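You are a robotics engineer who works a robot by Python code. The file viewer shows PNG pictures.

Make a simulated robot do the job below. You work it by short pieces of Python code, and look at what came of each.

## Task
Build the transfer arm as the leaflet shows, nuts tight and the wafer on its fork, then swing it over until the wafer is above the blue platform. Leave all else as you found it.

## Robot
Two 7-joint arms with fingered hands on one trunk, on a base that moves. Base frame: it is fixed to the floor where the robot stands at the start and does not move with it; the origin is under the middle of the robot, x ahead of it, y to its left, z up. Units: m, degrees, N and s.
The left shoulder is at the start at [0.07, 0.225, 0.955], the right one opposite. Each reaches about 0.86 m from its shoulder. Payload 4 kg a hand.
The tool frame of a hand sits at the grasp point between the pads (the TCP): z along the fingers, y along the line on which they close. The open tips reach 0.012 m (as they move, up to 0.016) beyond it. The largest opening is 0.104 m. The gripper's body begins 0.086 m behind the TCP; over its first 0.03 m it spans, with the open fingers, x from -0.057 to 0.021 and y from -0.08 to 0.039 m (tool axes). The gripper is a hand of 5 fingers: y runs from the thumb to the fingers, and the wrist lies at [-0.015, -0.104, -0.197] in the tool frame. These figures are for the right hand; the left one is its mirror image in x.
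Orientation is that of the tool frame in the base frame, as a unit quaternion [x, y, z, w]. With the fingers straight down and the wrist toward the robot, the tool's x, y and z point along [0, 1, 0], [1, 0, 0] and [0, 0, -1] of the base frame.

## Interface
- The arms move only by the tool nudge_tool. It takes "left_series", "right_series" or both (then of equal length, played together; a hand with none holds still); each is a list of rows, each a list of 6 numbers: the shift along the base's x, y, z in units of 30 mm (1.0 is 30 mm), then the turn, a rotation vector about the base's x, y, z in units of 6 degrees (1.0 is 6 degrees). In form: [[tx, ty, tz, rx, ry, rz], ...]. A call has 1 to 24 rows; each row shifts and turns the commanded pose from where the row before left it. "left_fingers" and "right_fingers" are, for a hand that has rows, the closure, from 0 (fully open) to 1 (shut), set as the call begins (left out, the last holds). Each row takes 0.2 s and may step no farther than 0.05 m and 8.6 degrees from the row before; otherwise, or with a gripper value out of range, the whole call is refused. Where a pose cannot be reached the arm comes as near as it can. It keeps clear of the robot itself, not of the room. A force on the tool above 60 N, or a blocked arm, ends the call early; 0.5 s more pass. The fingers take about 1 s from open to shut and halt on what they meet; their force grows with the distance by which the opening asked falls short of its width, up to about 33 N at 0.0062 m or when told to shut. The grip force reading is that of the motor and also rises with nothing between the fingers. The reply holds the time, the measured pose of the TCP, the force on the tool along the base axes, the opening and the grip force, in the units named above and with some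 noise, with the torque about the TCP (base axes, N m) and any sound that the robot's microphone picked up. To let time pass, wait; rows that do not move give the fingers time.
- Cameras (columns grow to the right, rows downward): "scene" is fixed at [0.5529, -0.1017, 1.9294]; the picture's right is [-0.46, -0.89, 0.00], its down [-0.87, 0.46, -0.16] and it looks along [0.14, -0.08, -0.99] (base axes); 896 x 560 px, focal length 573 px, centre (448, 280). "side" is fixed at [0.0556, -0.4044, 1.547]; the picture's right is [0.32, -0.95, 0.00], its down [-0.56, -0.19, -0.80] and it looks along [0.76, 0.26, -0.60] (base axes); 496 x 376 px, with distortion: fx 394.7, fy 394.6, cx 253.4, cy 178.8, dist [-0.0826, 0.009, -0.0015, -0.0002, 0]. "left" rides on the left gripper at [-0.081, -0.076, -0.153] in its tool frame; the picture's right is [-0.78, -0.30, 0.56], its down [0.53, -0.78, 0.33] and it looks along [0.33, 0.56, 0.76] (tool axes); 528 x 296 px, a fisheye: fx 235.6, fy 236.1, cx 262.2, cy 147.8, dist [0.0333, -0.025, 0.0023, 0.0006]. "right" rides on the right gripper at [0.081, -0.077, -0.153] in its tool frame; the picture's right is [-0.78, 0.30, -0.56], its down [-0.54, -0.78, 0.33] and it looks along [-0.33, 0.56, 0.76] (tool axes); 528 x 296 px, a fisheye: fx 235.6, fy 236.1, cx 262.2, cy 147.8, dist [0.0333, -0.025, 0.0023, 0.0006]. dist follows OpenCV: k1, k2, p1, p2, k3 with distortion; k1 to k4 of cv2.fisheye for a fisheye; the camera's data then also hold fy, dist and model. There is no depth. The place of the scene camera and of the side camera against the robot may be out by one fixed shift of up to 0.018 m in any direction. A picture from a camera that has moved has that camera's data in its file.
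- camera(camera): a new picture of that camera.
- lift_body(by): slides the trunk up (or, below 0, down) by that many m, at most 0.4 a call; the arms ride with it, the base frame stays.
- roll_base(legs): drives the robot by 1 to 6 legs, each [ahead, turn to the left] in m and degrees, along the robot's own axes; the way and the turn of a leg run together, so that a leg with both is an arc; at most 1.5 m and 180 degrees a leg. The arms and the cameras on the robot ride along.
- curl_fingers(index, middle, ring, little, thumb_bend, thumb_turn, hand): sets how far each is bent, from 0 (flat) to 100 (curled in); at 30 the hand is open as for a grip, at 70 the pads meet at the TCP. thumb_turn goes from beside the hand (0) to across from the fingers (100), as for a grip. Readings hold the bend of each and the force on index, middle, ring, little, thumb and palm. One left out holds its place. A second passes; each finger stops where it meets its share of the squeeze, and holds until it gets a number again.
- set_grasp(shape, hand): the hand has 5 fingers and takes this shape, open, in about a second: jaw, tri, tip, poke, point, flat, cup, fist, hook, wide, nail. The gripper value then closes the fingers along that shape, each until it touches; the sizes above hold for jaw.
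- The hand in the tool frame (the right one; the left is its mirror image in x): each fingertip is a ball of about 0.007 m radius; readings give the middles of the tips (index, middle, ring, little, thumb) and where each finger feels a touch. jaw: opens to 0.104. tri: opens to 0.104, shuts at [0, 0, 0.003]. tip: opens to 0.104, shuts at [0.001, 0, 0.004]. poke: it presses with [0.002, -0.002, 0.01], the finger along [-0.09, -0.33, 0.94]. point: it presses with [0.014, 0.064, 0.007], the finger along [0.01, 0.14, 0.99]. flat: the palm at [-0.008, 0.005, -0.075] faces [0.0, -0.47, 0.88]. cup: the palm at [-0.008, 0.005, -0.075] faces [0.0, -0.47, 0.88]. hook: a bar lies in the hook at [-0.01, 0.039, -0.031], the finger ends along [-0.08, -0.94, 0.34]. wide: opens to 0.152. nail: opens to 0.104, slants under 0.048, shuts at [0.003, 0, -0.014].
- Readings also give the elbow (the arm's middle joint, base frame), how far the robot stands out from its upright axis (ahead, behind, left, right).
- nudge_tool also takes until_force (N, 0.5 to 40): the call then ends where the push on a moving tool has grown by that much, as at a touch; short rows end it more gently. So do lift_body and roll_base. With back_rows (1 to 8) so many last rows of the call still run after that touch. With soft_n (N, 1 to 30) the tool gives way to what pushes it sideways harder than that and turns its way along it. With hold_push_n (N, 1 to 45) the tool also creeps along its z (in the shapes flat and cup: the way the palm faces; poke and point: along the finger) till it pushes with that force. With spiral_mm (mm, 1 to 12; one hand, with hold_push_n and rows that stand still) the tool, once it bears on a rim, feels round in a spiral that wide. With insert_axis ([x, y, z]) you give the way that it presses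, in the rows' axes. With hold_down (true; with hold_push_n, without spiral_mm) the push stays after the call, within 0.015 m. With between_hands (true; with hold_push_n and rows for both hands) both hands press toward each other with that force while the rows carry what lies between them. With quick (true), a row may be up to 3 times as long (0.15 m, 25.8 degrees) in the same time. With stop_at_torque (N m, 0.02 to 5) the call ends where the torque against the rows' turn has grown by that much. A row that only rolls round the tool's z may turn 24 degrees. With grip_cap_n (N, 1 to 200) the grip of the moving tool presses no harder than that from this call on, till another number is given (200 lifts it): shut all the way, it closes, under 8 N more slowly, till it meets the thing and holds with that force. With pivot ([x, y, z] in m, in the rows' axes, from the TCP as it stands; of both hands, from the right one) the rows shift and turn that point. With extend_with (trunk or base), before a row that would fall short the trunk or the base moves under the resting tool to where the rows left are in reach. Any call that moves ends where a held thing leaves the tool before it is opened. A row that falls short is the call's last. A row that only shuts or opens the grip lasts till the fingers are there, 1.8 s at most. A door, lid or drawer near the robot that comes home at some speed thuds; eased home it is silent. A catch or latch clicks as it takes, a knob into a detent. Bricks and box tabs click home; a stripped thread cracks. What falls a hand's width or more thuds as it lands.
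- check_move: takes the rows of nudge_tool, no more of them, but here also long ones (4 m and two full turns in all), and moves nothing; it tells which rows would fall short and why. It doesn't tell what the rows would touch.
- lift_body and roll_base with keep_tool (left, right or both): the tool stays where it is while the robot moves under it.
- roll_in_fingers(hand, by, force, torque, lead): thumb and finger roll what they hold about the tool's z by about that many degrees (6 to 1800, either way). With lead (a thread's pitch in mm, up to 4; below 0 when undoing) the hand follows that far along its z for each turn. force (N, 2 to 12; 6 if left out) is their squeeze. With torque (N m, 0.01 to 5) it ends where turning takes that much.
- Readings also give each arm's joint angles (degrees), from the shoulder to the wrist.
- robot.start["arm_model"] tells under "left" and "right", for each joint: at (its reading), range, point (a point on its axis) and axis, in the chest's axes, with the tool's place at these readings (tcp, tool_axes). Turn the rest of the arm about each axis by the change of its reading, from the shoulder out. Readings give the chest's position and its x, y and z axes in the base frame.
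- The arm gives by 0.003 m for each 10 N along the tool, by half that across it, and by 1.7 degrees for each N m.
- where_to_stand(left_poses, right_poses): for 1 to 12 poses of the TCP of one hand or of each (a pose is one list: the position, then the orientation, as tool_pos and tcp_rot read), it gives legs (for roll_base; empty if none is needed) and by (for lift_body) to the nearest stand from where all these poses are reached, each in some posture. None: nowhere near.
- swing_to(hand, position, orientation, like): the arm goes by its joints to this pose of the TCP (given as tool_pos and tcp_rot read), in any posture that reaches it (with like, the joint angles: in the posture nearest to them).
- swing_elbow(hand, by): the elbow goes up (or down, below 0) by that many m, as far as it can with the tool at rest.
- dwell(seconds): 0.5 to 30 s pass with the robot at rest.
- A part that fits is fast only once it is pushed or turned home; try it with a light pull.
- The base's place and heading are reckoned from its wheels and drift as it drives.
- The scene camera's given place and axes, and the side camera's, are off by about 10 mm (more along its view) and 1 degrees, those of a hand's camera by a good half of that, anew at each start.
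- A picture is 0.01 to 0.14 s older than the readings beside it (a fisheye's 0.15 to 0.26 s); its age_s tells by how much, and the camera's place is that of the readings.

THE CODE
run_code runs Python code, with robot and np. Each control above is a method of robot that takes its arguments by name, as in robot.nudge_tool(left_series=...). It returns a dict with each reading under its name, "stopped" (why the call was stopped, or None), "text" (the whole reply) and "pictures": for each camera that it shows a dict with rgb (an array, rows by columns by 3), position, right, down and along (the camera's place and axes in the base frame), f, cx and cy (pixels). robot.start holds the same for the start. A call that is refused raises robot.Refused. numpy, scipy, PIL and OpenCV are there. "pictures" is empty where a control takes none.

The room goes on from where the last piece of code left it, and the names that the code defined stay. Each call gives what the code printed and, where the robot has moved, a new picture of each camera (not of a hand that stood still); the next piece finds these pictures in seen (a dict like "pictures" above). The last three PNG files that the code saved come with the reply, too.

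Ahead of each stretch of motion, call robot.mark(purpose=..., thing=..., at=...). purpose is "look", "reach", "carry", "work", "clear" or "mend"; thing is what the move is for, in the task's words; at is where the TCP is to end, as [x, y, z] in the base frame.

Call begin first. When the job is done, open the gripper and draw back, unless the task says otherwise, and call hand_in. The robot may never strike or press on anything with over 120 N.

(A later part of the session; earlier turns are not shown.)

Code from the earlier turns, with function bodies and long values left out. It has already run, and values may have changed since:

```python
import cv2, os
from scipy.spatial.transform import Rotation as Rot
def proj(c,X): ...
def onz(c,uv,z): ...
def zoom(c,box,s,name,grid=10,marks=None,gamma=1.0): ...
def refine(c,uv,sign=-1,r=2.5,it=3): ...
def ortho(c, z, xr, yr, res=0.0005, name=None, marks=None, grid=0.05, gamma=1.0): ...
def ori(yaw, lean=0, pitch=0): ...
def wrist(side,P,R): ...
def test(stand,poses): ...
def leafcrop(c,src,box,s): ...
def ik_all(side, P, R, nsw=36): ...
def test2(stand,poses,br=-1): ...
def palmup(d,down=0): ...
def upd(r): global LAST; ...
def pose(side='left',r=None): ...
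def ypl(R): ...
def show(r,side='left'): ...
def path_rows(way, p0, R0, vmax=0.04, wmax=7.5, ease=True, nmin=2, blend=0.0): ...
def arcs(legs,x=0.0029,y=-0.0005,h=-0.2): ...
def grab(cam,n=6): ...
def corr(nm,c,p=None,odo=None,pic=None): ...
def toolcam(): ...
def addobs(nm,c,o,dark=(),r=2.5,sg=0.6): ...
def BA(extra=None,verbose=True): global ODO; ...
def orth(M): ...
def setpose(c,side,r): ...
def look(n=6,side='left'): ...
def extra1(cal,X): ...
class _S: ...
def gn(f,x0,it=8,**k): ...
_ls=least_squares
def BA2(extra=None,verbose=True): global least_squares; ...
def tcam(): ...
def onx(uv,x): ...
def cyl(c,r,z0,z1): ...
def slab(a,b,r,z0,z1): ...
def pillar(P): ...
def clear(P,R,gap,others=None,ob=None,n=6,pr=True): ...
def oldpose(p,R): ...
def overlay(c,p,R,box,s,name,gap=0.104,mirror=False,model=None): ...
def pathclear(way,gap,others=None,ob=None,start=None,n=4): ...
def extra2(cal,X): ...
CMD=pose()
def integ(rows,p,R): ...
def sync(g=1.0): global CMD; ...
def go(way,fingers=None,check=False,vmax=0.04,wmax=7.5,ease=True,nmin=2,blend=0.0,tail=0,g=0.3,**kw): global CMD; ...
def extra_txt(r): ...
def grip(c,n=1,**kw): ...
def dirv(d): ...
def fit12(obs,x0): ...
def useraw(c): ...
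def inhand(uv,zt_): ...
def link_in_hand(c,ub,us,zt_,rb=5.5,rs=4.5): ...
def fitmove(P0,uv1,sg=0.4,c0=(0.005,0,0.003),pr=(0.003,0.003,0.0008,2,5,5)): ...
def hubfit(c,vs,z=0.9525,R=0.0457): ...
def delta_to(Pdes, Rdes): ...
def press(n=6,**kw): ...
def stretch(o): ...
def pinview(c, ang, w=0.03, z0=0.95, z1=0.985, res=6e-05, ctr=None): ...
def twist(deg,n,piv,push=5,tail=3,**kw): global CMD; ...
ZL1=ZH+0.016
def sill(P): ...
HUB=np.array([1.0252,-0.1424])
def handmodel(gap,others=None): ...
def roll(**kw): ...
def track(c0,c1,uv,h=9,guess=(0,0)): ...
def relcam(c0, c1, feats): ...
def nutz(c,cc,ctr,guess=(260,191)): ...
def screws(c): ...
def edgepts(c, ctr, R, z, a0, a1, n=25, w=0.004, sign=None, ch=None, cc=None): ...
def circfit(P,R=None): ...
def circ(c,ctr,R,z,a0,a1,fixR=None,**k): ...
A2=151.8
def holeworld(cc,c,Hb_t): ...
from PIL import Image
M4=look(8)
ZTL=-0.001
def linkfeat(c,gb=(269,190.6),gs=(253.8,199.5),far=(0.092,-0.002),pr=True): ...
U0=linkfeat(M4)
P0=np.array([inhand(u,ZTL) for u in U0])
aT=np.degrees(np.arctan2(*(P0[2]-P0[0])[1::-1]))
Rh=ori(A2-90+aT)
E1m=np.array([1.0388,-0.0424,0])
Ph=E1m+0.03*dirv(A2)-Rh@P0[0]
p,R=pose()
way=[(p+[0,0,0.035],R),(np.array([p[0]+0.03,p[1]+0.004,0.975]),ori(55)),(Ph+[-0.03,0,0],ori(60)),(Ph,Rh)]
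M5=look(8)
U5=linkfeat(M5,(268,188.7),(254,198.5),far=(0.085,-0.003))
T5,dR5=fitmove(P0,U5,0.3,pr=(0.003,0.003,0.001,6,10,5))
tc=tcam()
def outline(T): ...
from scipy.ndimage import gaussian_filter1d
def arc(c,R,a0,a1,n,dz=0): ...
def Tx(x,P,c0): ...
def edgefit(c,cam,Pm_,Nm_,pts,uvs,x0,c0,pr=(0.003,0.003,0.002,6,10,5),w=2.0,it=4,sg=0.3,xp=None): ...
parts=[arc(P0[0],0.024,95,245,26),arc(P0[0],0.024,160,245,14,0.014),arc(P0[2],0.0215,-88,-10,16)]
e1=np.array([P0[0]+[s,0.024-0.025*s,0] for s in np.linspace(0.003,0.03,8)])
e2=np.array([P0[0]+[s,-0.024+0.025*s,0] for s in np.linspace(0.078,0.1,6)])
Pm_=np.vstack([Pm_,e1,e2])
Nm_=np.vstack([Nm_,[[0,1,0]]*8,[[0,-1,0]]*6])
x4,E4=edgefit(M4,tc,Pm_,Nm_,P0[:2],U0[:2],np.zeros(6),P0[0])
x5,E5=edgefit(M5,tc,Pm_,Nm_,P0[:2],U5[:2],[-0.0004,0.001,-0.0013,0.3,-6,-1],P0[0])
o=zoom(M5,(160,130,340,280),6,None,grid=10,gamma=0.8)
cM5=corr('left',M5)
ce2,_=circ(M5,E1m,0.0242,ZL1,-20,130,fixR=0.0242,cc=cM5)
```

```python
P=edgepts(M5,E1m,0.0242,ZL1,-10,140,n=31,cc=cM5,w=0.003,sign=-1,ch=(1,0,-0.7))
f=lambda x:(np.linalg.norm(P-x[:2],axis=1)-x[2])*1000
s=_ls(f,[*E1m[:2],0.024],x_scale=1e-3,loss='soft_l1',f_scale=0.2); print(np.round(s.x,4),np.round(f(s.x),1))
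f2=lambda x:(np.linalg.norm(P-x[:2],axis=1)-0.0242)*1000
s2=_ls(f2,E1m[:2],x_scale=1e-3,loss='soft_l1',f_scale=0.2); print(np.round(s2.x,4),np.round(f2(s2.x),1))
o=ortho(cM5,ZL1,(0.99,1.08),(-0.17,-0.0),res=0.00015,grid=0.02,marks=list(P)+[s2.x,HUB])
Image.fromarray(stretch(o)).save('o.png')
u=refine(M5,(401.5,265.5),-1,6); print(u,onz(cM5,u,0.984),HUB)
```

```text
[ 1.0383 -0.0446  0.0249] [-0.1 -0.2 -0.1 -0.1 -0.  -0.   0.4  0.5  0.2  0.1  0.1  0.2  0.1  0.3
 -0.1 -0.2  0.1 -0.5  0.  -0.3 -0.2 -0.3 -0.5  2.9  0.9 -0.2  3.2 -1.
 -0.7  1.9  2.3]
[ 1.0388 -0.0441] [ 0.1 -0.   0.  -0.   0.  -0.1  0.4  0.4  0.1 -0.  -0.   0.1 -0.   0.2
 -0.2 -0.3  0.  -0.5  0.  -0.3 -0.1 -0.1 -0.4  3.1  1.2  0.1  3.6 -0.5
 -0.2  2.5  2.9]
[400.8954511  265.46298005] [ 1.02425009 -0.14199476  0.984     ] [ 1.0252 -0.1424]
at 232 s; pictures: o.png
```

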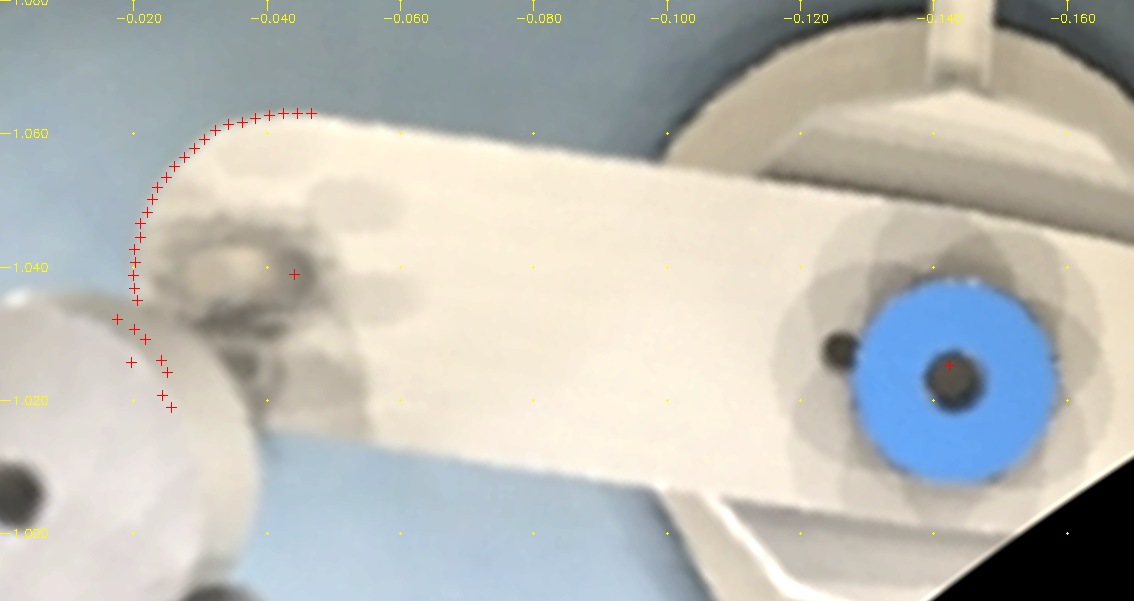

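```python
def rv(x): return Rot.from_rotvec(np.radians(x)).as_matrix()
cM4=corr('left',M4); _,Rw4=holeworld(cM4,M4,P0[0])
d4=Rw4@(P0[2]-P0[0]); a4=np.degrees(np.arctan2(d4[1],d4[0])); Rlt4=Rw4.T@ori(a4-90); print(a4,ypl(Rw4))
def linkpose(cc,c,x):
    dR=rv(x[3:])@rv(x4[3:]).T; Rlt=dR@Rlt4
    Ht=P0[0]+x[:3]-0.5*x4[:3]; Hb=Ht+Rlt@[0,0,0.014]
    Hw,Rw=holeworld(cc,c,Hb); print('hole bottom',np.round(Hw,4),'link yaw/lean/pitch',ypl(Rw@Rlt)); return Hw,Rw@Rlt
Hw,Rl=linkpose(cM5,M5,x5+[0,0,0,0,-0.3,0.1])
ST=np.array([1.0390,-0.0437,0.9905])
def aim(Hw,Rl,target,Rdes):
    dR=Rdes@Rl.T; p,R=pose()
    newp=target+dR@(p-Hw); return CMD[0]+(newp-p),dR@CMD[1]
tgt=aim(Hw,Rl,ST+[0,0,0.005],ori(A2-90))
mid=(CMD[0]+[0.003,0,tgt[0][2]-CMD[0][2]+0.002],tgt[1])
print(tgt[0],ypl(tgt[1]),CMD[0])
robot.mark(purpose='carry',thing='short link',at=[float(x) for x in tgt[0]])
r=go([mid,tgt],vmax=0.01,wmax=3,blend=0.4,tail=3)
M6=look(8); zoom(M6,(160,100,380,280),5,'a.png',grid=10,gamma=0.8)
```

```text
139.3187064317087 [49.5   0.55 -0.16]
hole bottom [ 1.0134 -0.0254  0.9895] link yaw/lean/pitch [63.91  4.4   0.14]
[ 1.03284024 -0.04098267  1.01358384] [59.95 -4.28 -0.47] [ 1.00609138 -0.02250713  1.007     ]
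t 233.7 stop: None | pos [ 1.0333 -0.04    1.0114] yaw/lean/pitch [59.87 -4.18 -0.77] F [-0.3, 0.2, -2.9] M [-0.04, -0.09, 0.01] gap 0.0346 grip 33.1
   q [61.6, 45.3, -72.6, 70.2, 39.2, -95.2, 106.9] elbow [0.7613, 0.083, 1.2697] ff [17.9, 10.2, 4.9, 0.0, 33.0, 0.1] chest z 1.3802
   meas-cmd mm [ 0.5  1.  -2.2] deg [-0.31  0.07 -0.08]
   > left_mean force: [-0.13, 0.26, -2.03]
   > left_touch: [[-0.0047, 0.0236, 0.0037], [0.0118, 0.0228, 0.0041], [0.0274, 0.0224, 0.0011], -, [0.0007, -0.0251, 0.0025]]
   > left joints allow a turn about the tool's z of: [160.0, -50.0]
at 234 s; pictures: scene, left, side, a.png
```

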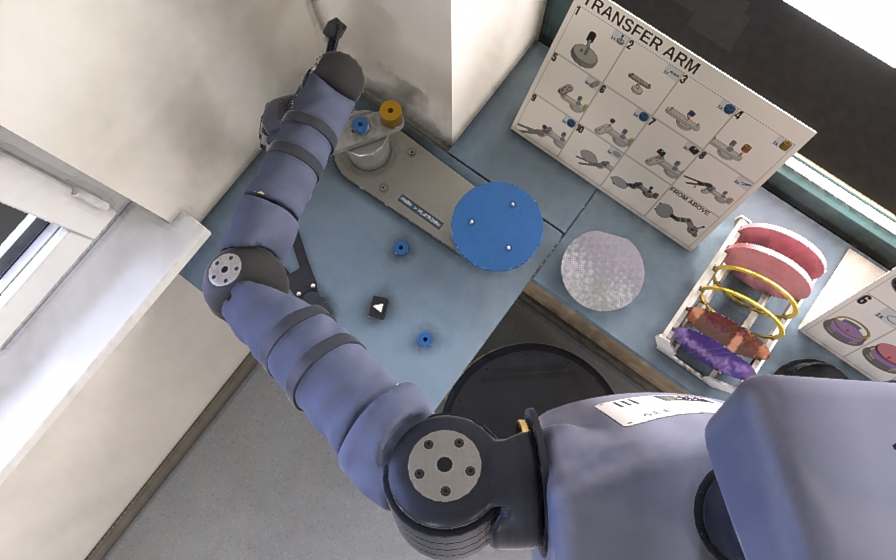

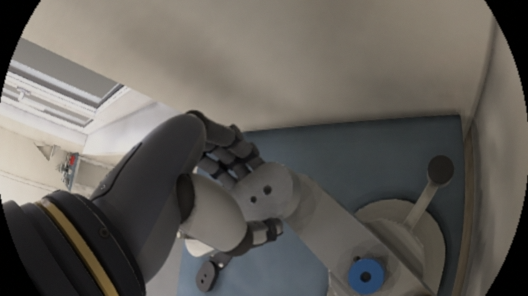

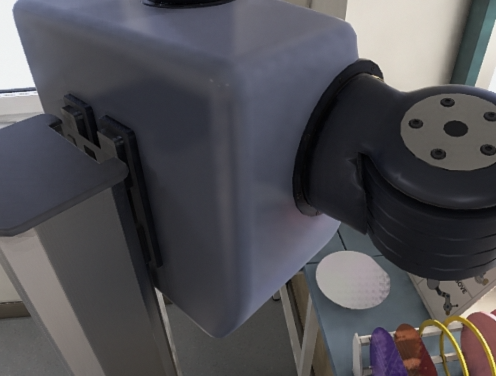

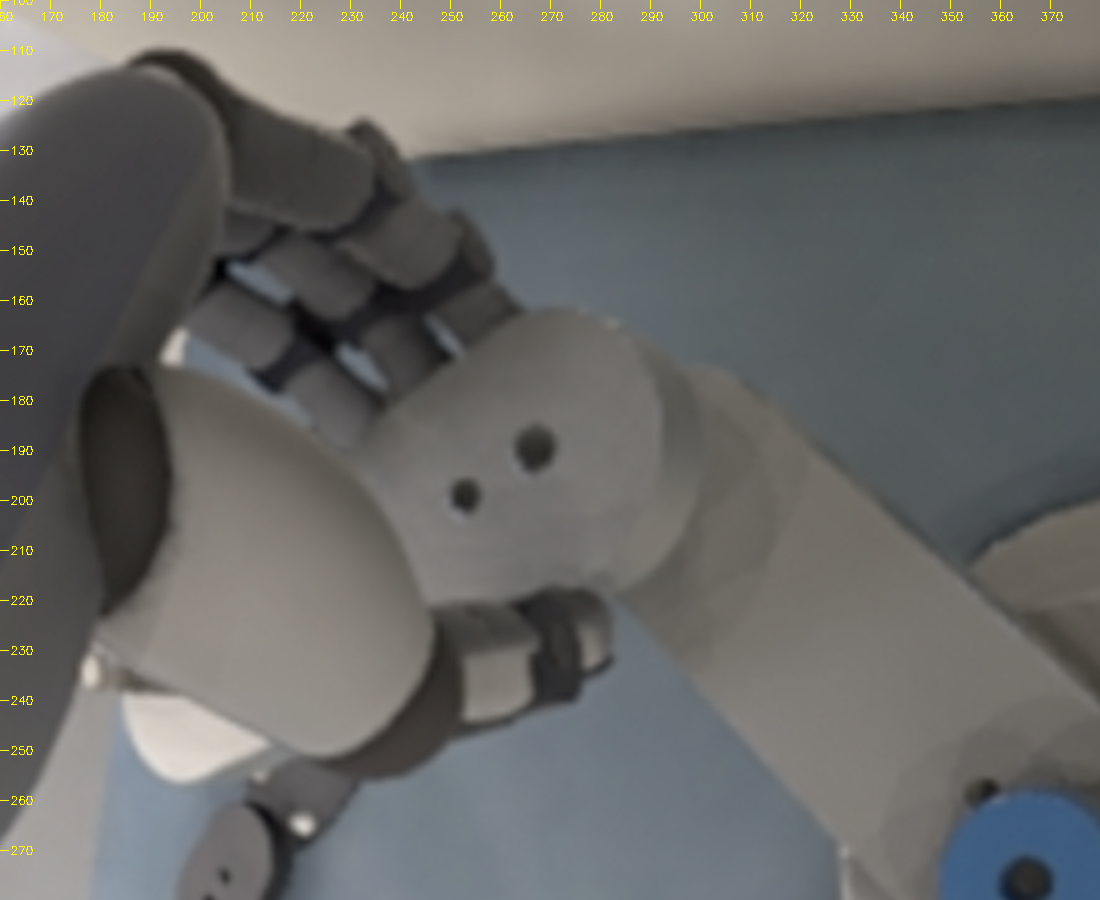

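```python
U6=np.array([refine(M6,(267,189.5),-1,5.5),refine(M6,(253,199),-1,4.5)])
x6,E6=edgefit(M6,tc,Pm_,Nm_,P0[:2],U6,x5+[0.001,0,0,0,0,1],P0[0])
o=zoom(M5,(330,100,528,296),4,None,grid=20); o2=zoom(M6,(330,100,528,296),4,None,grid=20); Image.fromarray(np.hstack([o,o2])).save('b.png')
feats=[(400.9,265.5,0.984),(466.5,160,0.962),(388.5,249,0.9675),(474,116.5,0.857),(438,210,0.945),(352,258,0.868)]
c6=relcam(M5,M6,feats)
print(linkpose(corr('left',M6),M6,x6)[0]); Hw,Rl=linkpose(c6,M6,x6)
a=np.radians(np.linspace(-20,60,9)); Pq=np.array([1.0388,-0.0441,ZL1])+0.0242*np.c_[np.cos(a),np.sin(a),0*a]
Pq=np.vstack([Pq]+[np.array([1.0388,-0.0441,ZL1])-s*dirv(81.55)+k*0.0242*dirv(171.55) for s in(0.01,0.03,0.05) for k in(-1,1)])
o=zoom(M6,(240,150,380,280),7,None,grid=10,gamma=0.8,marks=proj(c6,Pq)); Image.fromarray(o).save('a.png')
```

```text
fit mm [2.18 2.41 1.55] deg [-1.39 -4.42 -1.05] sd [0.3 0.4 0.7] [0.7 0.3 0.2] rms 0.79
cam shift [-5.5  0.7 -6.5] [ 0.08 -1.51  0.09] res [0.1 0.2 0.5 0.7 2.1 4.1] [0.98 0.75 0.91 0.99 0.82 0.03]
hole bottom [ 1.0386 -0.0431  0.9971] link yaw/lean/pitch [60.33  0.3  -0.46]
[ 1.03862334 -0.04314865  0.9971125 ]
hole bottom [ 1.0374 -0.0422  0.9898] link yaw/lean/pitch [60.42  1.57  0.35]
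at 234 s; pictures: b.png, a.png
```

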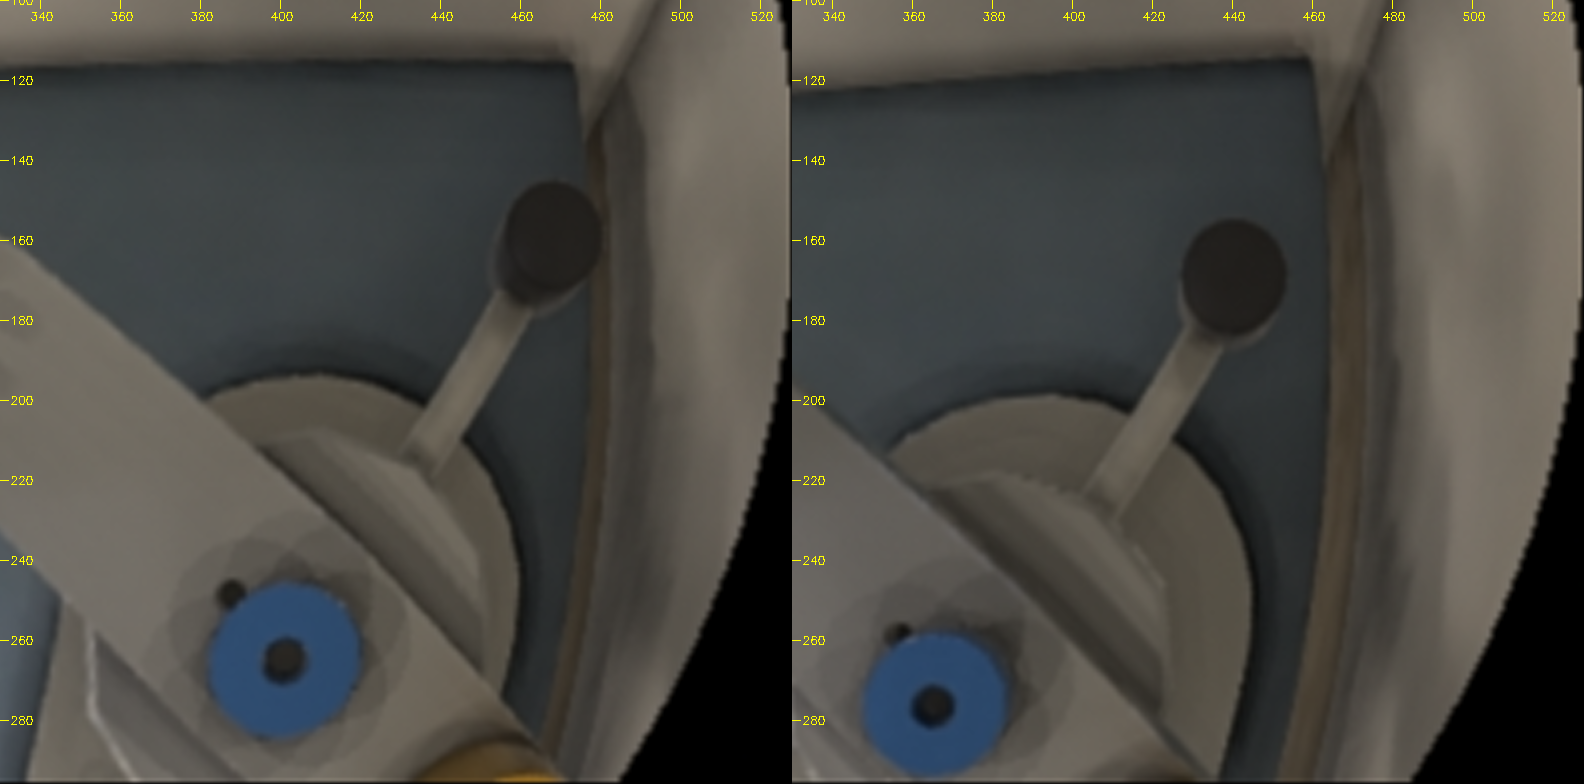

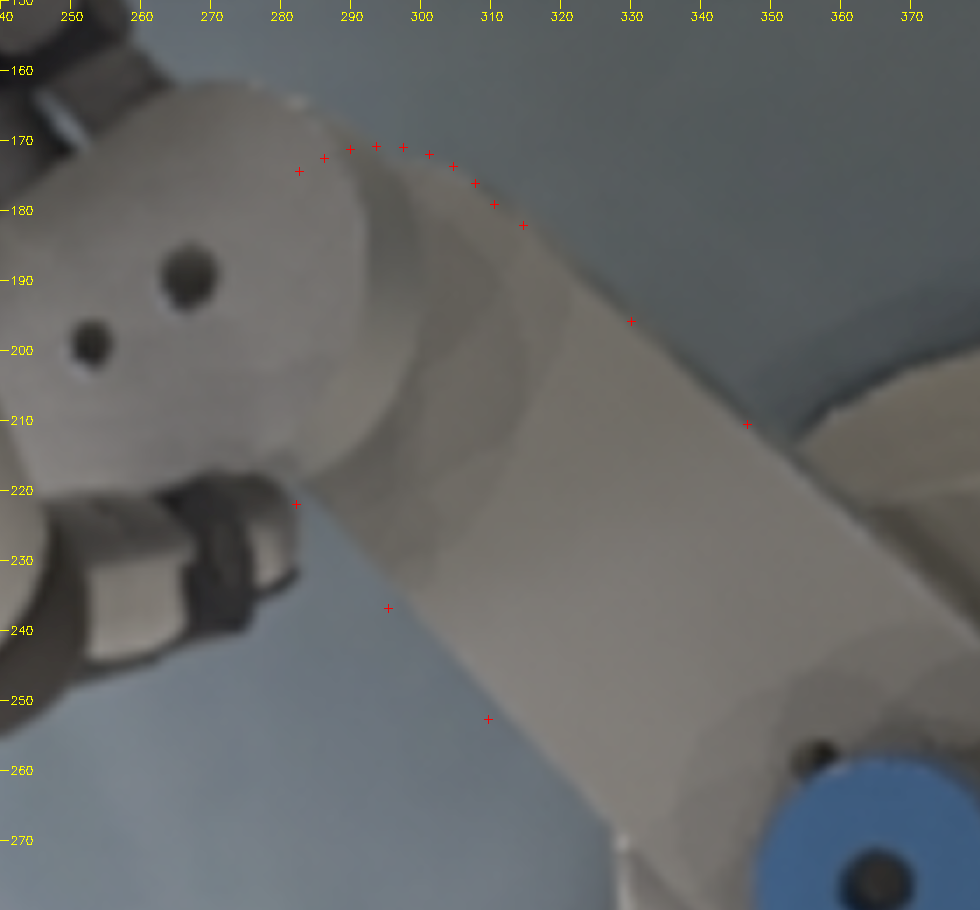

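```python
cM6=corr('left',M6)
Ec=np.array([1.0388,-0.0441,ZL1]); aL1=81.6; N1=onz(cM5,refine(M5,(401,265.5),-1,6),0.984)
def sidepts(k,s0,s1,n):
    return np.array([Ec-s*dirv(aL1)+k*0.0242*dirv(aL1+90) for s in np.linspace(s0,s1,n)]),np.array([k*dirv(aL1+90)]*n)
parts=[arc(Ec,0.0242,-8,22,6),sidepts(-1,0.003,0.05,12),sidepts(1,0.012,0.05,10),arc(N1,0.014,-30,130,14)]
PL=np.vstack([a for a,b in parts]); NL=np.vstack([b for a,b in parts])
# take the edges as they are in M5 for the model
_,E=edgefit(M5,cM5,PL,NL,N1[None],proj(cM5,N1[None]),np.zeros(6),Ec,pr=(1e-5,1e-5,1e-5,1e-3,1e-3,1e-3),w=2.5,it=1)
PL5=np.array([onz(cM5,e,p[2]) for e,p in zip(E,PL)]); print(np.round(((PL5-PL)*NL).sum(1)*1000,1))
un=refine(M6,(365.5,276.5),-1,6)
xl,E=edgefit(M6,cM6,PL5,NL,N1[None],un[None],np.zeros(6),cM6['position'],pr=(0.0015,0.0015,0.0015,0.15,0.15,0.15),w=2.5)
ST6=Tx(xl,ST[None],cM6['position'])[0]; print('stud in M6',ST6)
Hw,Rl=linkpose(cM6,M6,x6)
o=zoom(M6,(240,150,400,296),7,None,grid=10,gamma=0.8,marks=proj(cM6,Tx(xl,PL5,cM6['position']))); Image.fromarray(o).save('a.png')
```

```text
fit mm [ 0. -0. -0.] deg [ 0. -0.  0.] sd [0. 0. 0.] [0. 0. 0.] rms 0.83
[ 0.  -0.2  0.1  0.  -0.1  0.4 -0.  -0.4 -0.1 -0.2 -0.1  0.1  0.   0.1
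  0.2  0.   0.2  0.2 -0.5 -0.6 -0.8 -0.6 -0.6 -0.5 -0.4 -0.5 -0.5 -0.6
 -0.4 -0.1  0.1  0.3  0.1  0.1  0.1 -0.1  0.1  0.  -0.5 -0.5 -0.1 -0.6]
fit mm [-1.1  -0.63  0.85] deg [-0.02 -0.02 -0.34] sd [0.5 0.5 0.7] [0.1 0.1 0.1] rms 0.85
stud in M6 [ 1.03860053 -0.04418458  0.99129905]
hole bottom [ 1.0386 -0.0431  0.9971] link yaw/lean/pitch [60.33  0.3  -0.46]
at 234 s; pictures: a.png
```

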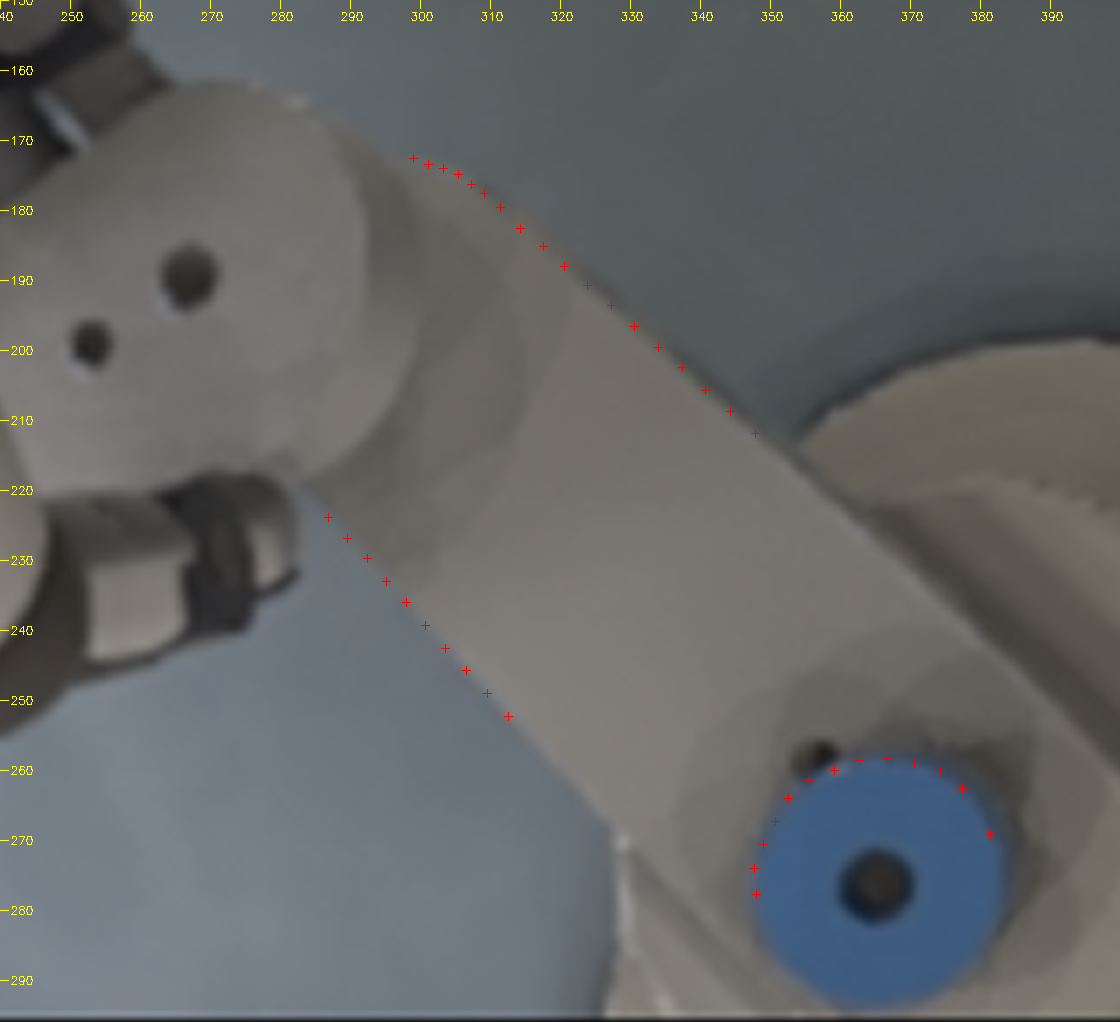

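```python
Rd=ori(A2-90-0.3)
t1=aim(Hw,Rl,ST6+[0,0,0.003],Rd); t2=aim(Hw,Rl,ST6+[0,0,-0.025],Rd)
robot.mark(purpose='carry',thing='short link',at=[float(x) for x in t2[0]])
r=go([t1,t2],vmax=0.002,wmax=1,until_force=3)
M7=look(8); zoom(M7,(160,100,400,296),4.5,'a.png',grid=10,gamma=0.8)
U7=np.array([refine(M7,(267,189.5),-1,5.5),refine(M7,(253,199),-1,4.5)])
x7,E7=edgefit(M7,tc,Pm_,Nm_,P0[:2],U7,x6,P0[0])
cM7=corr('left',M7); Hw,Rl=linkpose(cM7,M7,x7)
```

```text
t 235.6 stop: stopped in row 7 (left hand): the force on the tool changed by as much as was asked; the commanded pose now lies on the row's line, as far along as the tool got | pos [ 1.0331 -0.0397  1.0039] yaw/lean/pitch [60.91 -4.67 -0.26] F [-0.5, 2.0, -1.6] M [-0.04, -0.09, 0.02] gap 0.0342 grip 32.4
   q [61.1, 44.1, -72.7, 68.7, 38.6, -95.4, 107.7] elbow [0.7621, 0.0752, 1.2688] ff [17.6, 10.8, 5.3, 0.0, 31.8, 0.0] chest z 1.3802
   meas-cmd mm [ 0.2  2.3 21.8] deg [-0.09  0.18 -0.18]
   > left_touch: [[-0.0066, 0.0229, 0.0035], [0.0108, 0.0227, 0.0037], [0.0265, 0.0232, 0.0007], -, [0.0017, -0.0242, 0.0028]]
   > left joints allow a turn about the tool's z of: [160.0, -50.0]
fit mm [1.86 2.13 0.84] deg [-0.98 -5.23 -0.52] sd [0.3 0.4 0.7] [0.6 0.3 0.2] rms 0.78
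hole bottom [ 1.0388 -0.0432  0.9902] link yaw/lean/pitch [60.84  0.63 -0.38]
at 236 s; pictures: scene, left, side, a.png
```

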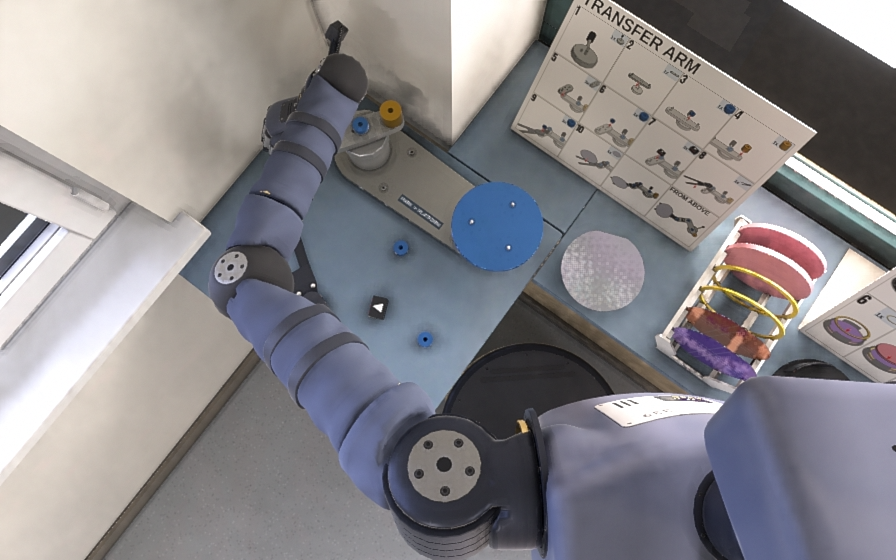

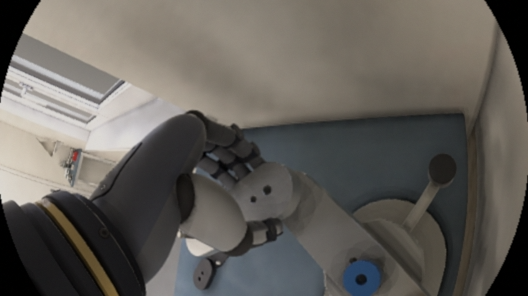

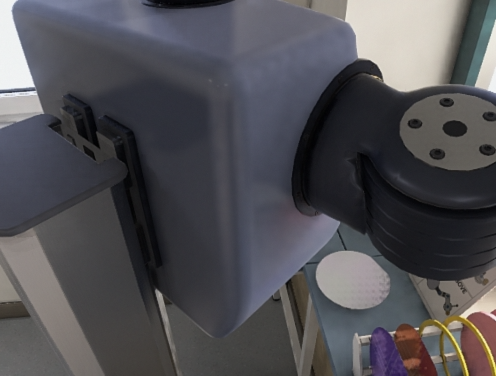

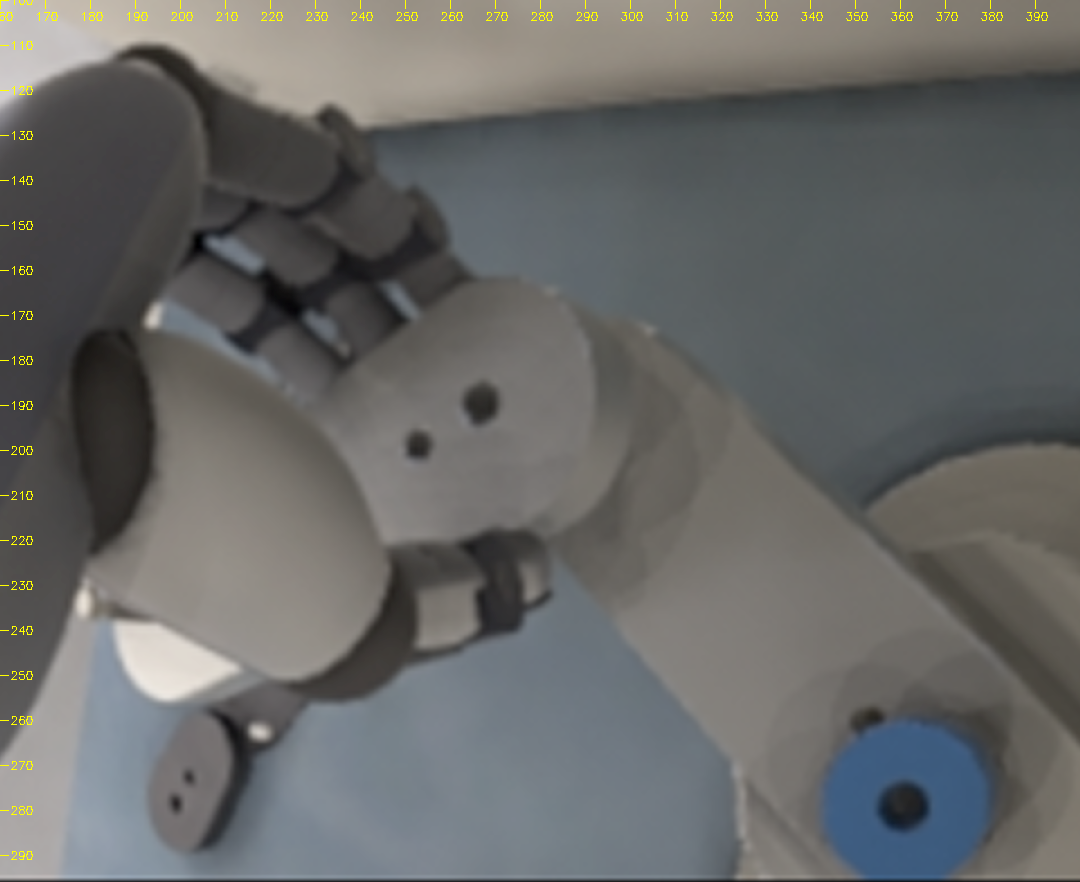

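```python
p0=CMD[0].copy()
r=go([(p0+[0,0.0005,-0.002],CMD[1]),(p0+[0,0.0005,-0.024],CMD[1])],vmax=0.002,wmax=1,until_force=4,tail=0)
M8=look(8); zoom(M8,(160,100,400,296),4.5,'a.png',grid=10,gamma=0.8)
U8=np.array([refine(M8,(267,189.5),-1,5.5),refine(M8,(253,199),-1,4.5)])
x8,E8=edgefit(M8,tc,Pm_,Nm_,P0[:2],U8,x7,P0[0])
cM8=corr('left',M8); Hw,Rl=linkpose(cM8,M8,x8)
```

```text
t 236.9 stop: stopped in row 4 (left hand): the force on the tool changed by as much as was asked; the commanded pose now lies on the row's line, as far along as the tool got | pos [ 1.0334 -0.0393  1.0036] yaw/lean/pitch [60.91 -4.67 -0.26] F [-1.4, 1.9, -1.0] M [0.0, -0.08, 0.02] gap 0.0341 grip 33.2
   q [61.0, 44.0, -72.6, 68.4, 38.4, -95.3, 107.5] elbow [0.7625, 0.0761, 1.2679] ff [17.9, 9.7, 5.0, 0.0, 31.0, 0.0] chest z 1.3804
   meas-cmd mm [ 0.3 -0.1 23.7] deg [-0.  0.  0.]
   > left_touch: [[-0.007, 0.0229, 0.003], [0.0112, 0.023, 0.0034], [0.0281, 0.022, 0.001], -, [0.0005, -0.025, 0.0028]]
   > left joints allow a turn about the tool's z of: [160.0, -50.0]
fit mm [1.46 2.18 1.1 ] deg [-0.86 -4.77 -0.98] sd [0.3 0.4 0.7] [0.6 0.3 0.2] rms 0.9
hole bottom [ 1.0393 -0.0429  0.9897] link yaw/lean/pitch [61.31  0.16 -0.49]
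at 237 s; pictures: scene, side, a.png
```

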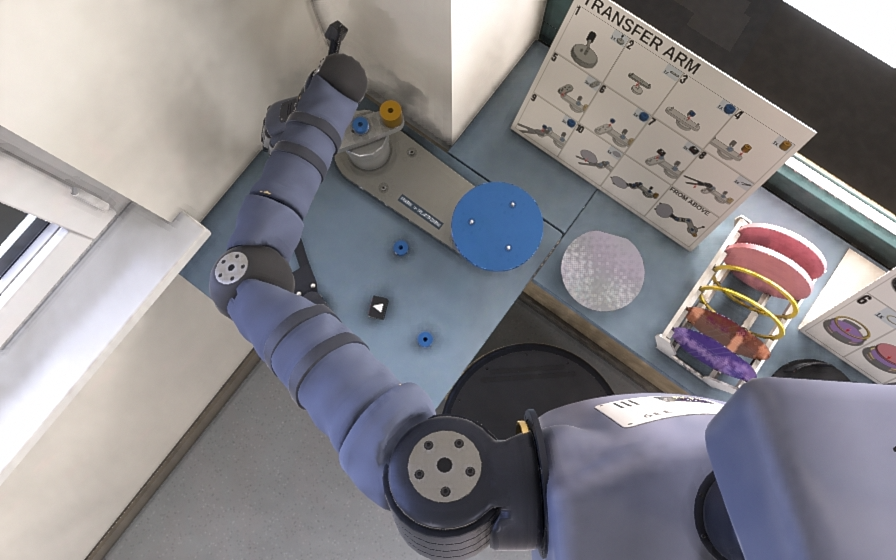

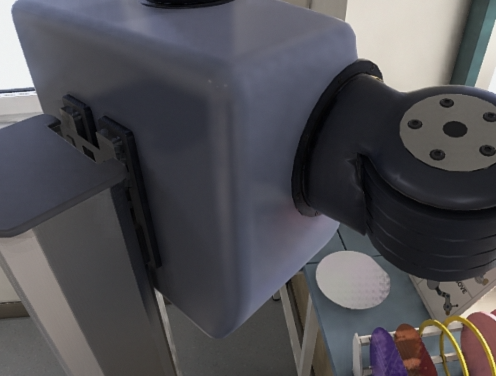

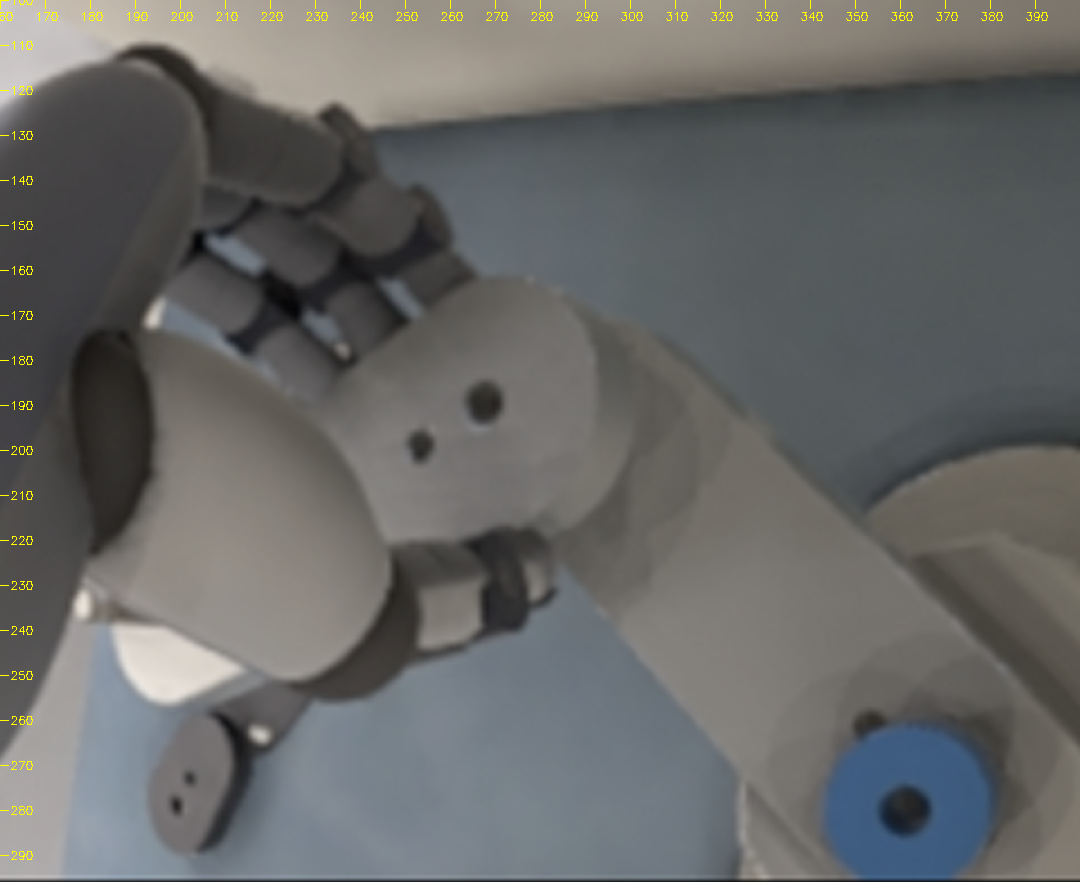

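```python
r=upd(robot.dwell(seconds=0.8)); print(r['text'][:700])
un=refine(M8,(361,280),-1,6)
xl,E=edgefit(M8,cM8,PL5,NL,N1[None],un[None],np.zeros(6),cM8['position'],pr=(0.0015,0.0015,0.0015,0.15,0.15,0.15),w=2.5)
ST8=Tx(xl,ST[None],cM8['position'])[0]; print('stud in M8',ST8,'hole',Hw, 'cam',cM8['position'])
```

```text
time_s: 237.7
left_tool_pos: [1.0334, -0.0393, 1.0036]
left_tcp_rot: [0.251, 0.967, 0.008, -0.04]
left_contact_force: [-1.4, 3.1, -0.8]
left_mean force: [-1.39, 2.39, 0.22]
left_moment: [0.0, -0.09, 0.02]
left_finger_gap: 0.0341
left_grasp_force: 33.3
left_shape: jaw
left_bend: [55.0, 55.0, 55.0, 59.0, 55.0, 100.0]
left_finger forces: [18.0, 9.7, 5.0, 0.0, 31.0, 0.1]
left_fingertips: [[-0.0056, 0.0266, 0.0037], [0.013, 0.0269, 0.0041], [0.029, 0.0268, 0.0015], [0.0429, 0.023, -0.0109], [0.0, -0.0289, 0.0033]]
left_touch: [[-0.0064, 0.022, 0.004], [0.0101, 0.0227, 0.0038], [0.0272, 0.0221, 0.0009], -, [0.0003, -0.0247, 0.0028]]
left_joint angles: [61.0, 44.0, -72.6, 68.4, 38.4, -95.3, 107.5]

fit mm [-0.48  0.43  0.24] deg [-0.04  0.   -0.28] sd [0.5 0.5 0.7] [0.1 0.1 0.1] rms 1.3
stud in M8 [ 1.03905549 -0.0431829   0.99067303] hole [ 1.03929345 -0.04290785  0.98965013] cam [ 1.079615   -0.15490376  1.15678104]
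at 238 s; pictures: scene, side
```

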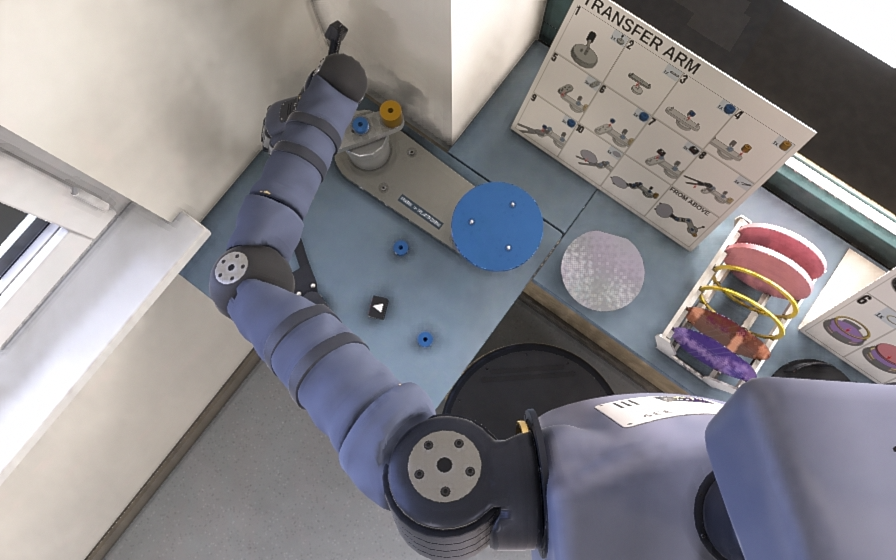

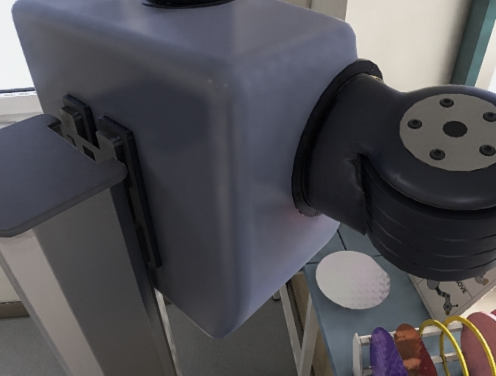

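```python
p0=CMD[0].copy(); dl=np.array([-0.00056,0.00083,0])
r=go([(p0+dl*1.1+[0,0,-0.0005],CMD[1]),(p0+dl*1.1+[0,0,-0.024],CMD[1])],vmax=0.0016,wmax=1,until_force=4,tail=0)
M9=look(8); zoom(M9,(160,100,400,296),4.5,'a.png',grid=10,gamma=0.8)
U9=np.array([refine(M9,(267,189.5),-1,5.5),refine(M9,(253,199),-1,4.5)])
x9,E9=edgefit(M9,tc,Pm_,Nm_,P0[:2],U9,x8,P0[0])
cM9=corr('left',M9); Hw,Rl=linkpose(cM9,M9,x9)
```

```text
t 241.0 stop: stopped in row 14 (left hand): the force on the tool changed by as much as was asked; the commanded pose now lies on the row's line, as far along as the tool got | pos [ 1.0323 -0.0383  0.9887] yaw/lean/pitch [61.15 -4.47 -0.09] F [0.9, 2.2, -0.4] M [-0.02, -0.06, -0.03] gap 0.0345 grip 32.8
   q [59.5, 43.5, -72.5, 67.4, 37.6, -93.7, 108.3] elbow [0.7593, 0.0754, 1.2609] ff [18.4, 10.8, 5.0, 0.0, 31.8, 0.0] chest z 1.3807
   meas-cmd mm [-0.5  0.1  9.1] deg [ 0.06 -0.26  0.24]
   > left_touch: [[-0.0071, 0.0243, 0.0045], [0.0111, 0.0229, 0.0046], [0.0277, 0.022, -0.0005], -, [-0.0008, -0.024, 0.0028]]
   > left joints allow a turn about the tool's z of: [150.0, -40.0]
fit mm [-0.07  2.07  0.08] deg [-0.08 -4.74 -2.05] sd [0.3 0.4 0.8] [0.6 0.3 0.2] rms 1.27
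hole bottom [ 1.0395 -0.0429  0.9757] link yaw/lean/pitch [62.66  0.33 -1.05]
at 241 s; pictures: scene, left, side, a.png
```

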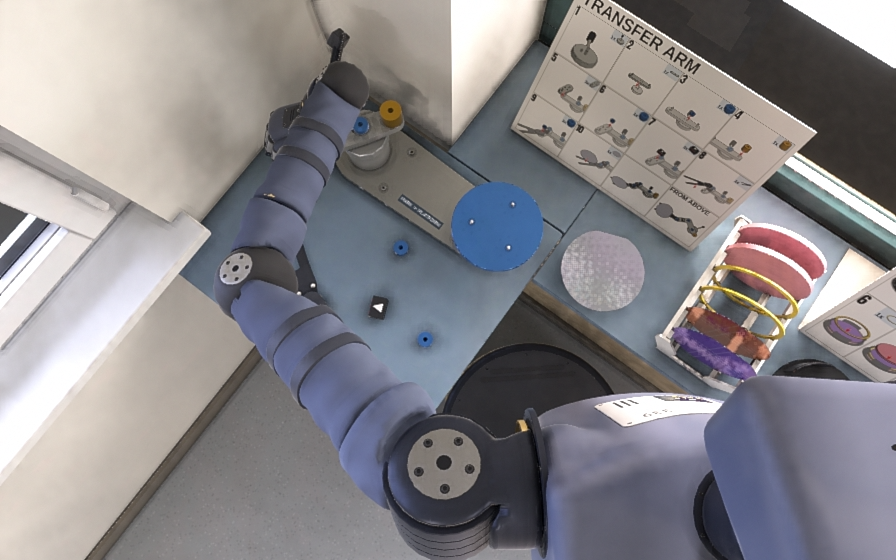

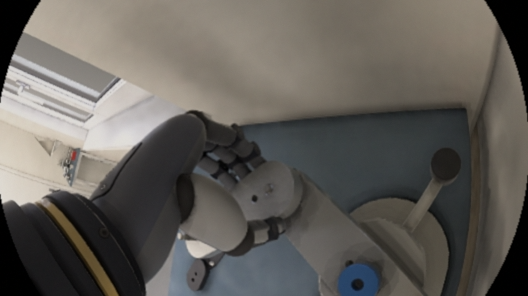

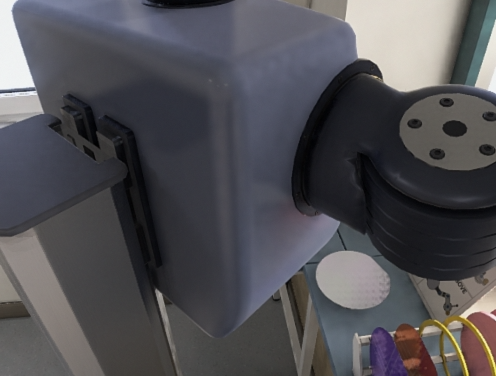

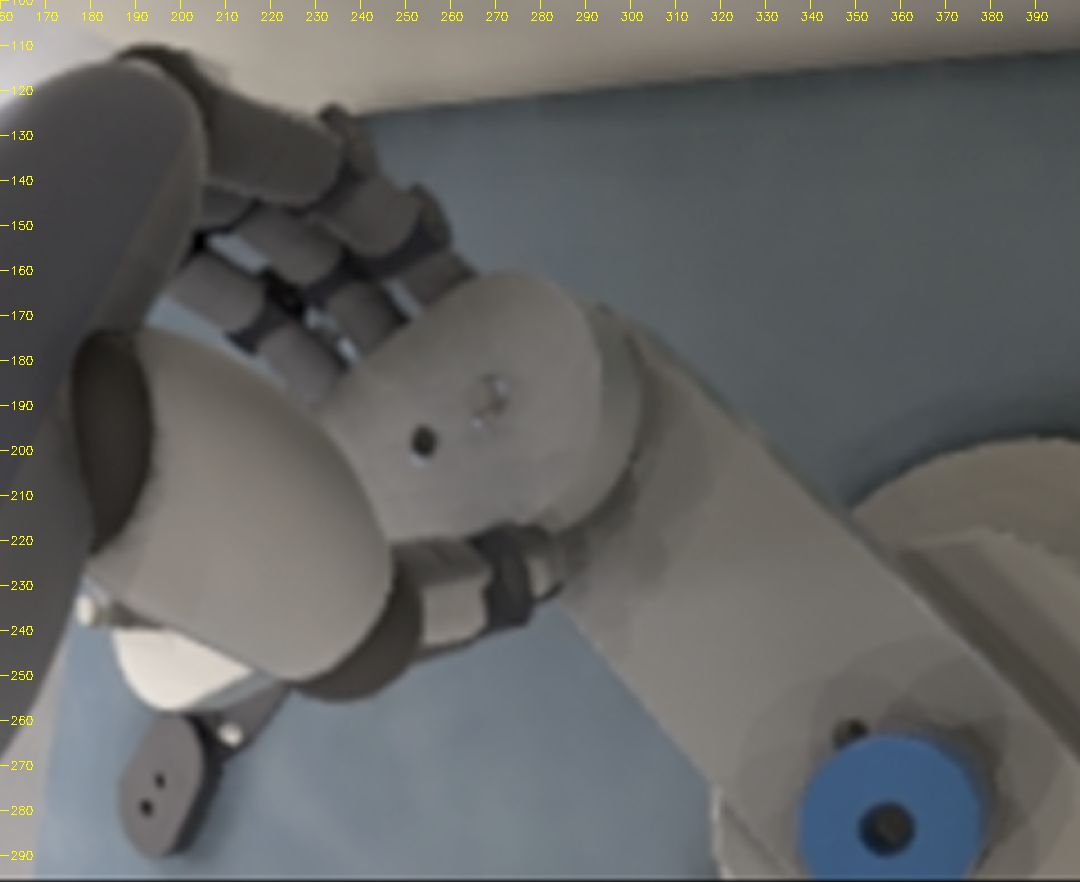

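```python
robot.mark(purpose='work',thing='short link',at=[float(x) for x in CMD[0]-[0,0,0.009]])
r=twist(-2.5,4,np.array([Hw[0],Hw[1],CMD[0][2]]),push=5,tail=6)
M10=look(8); zoom(M10,(160,100,400,296),4.5,'a.png',grid=10,gamma=0.8)
U10=np.array([refine(M10,(254,198.5),-1,4.5)])
x10,E10=edgefit(M10,tc,Pm_,Nm_,P0[1:2],U10,x9,P0[0])
cM10=corr('left',M10); Hw,Rl=linkpose(cM10,M10,x10)
```

```text
t 243.2 stop: None | pos [ 1.0315 -0.0393  0.9797] yaw/lean/pitch [58.9  -4.61 -0.09] F [0.9, 2.5, 0.5] M [-0.1, -0.06, 0.01] gap 0.034 grip 32.6
   q [58.7, 43.6, -72.9, 67.5, 37.0, -91.9, 107.2] elbow [0.7563, 0.0742, 1.2546] ff [18.4, 10.7, 5.1, 0.0, 31.8, 0.1] chest z 1.3808
   > left_mean force: [1.16, 2.98, -1.06]
   > left_touch: [[-0.0064, 0.0242, 0.004], [0.0112, 0.0229, 0.0044], [0.0267, 0.0216, 0.0], -, [-0.0005, -0.0242, 0.0029]]
   > left joints allow a turn about the tool's z of: [150.0, -50.0]
fit mm [-0.37  1.84 -0.51] deg [-0.37 -5.33 -2.11] sd [0.4 0.5 1. ] [0.6 0.4 0.3] rms 1.26
hole bottom [ 1.0389 -0.0445  0.9672] link yaw/lean/pitch [60.44  0.79 -0.76]
at 243 s; pictures: scene, left, side, a.png
```

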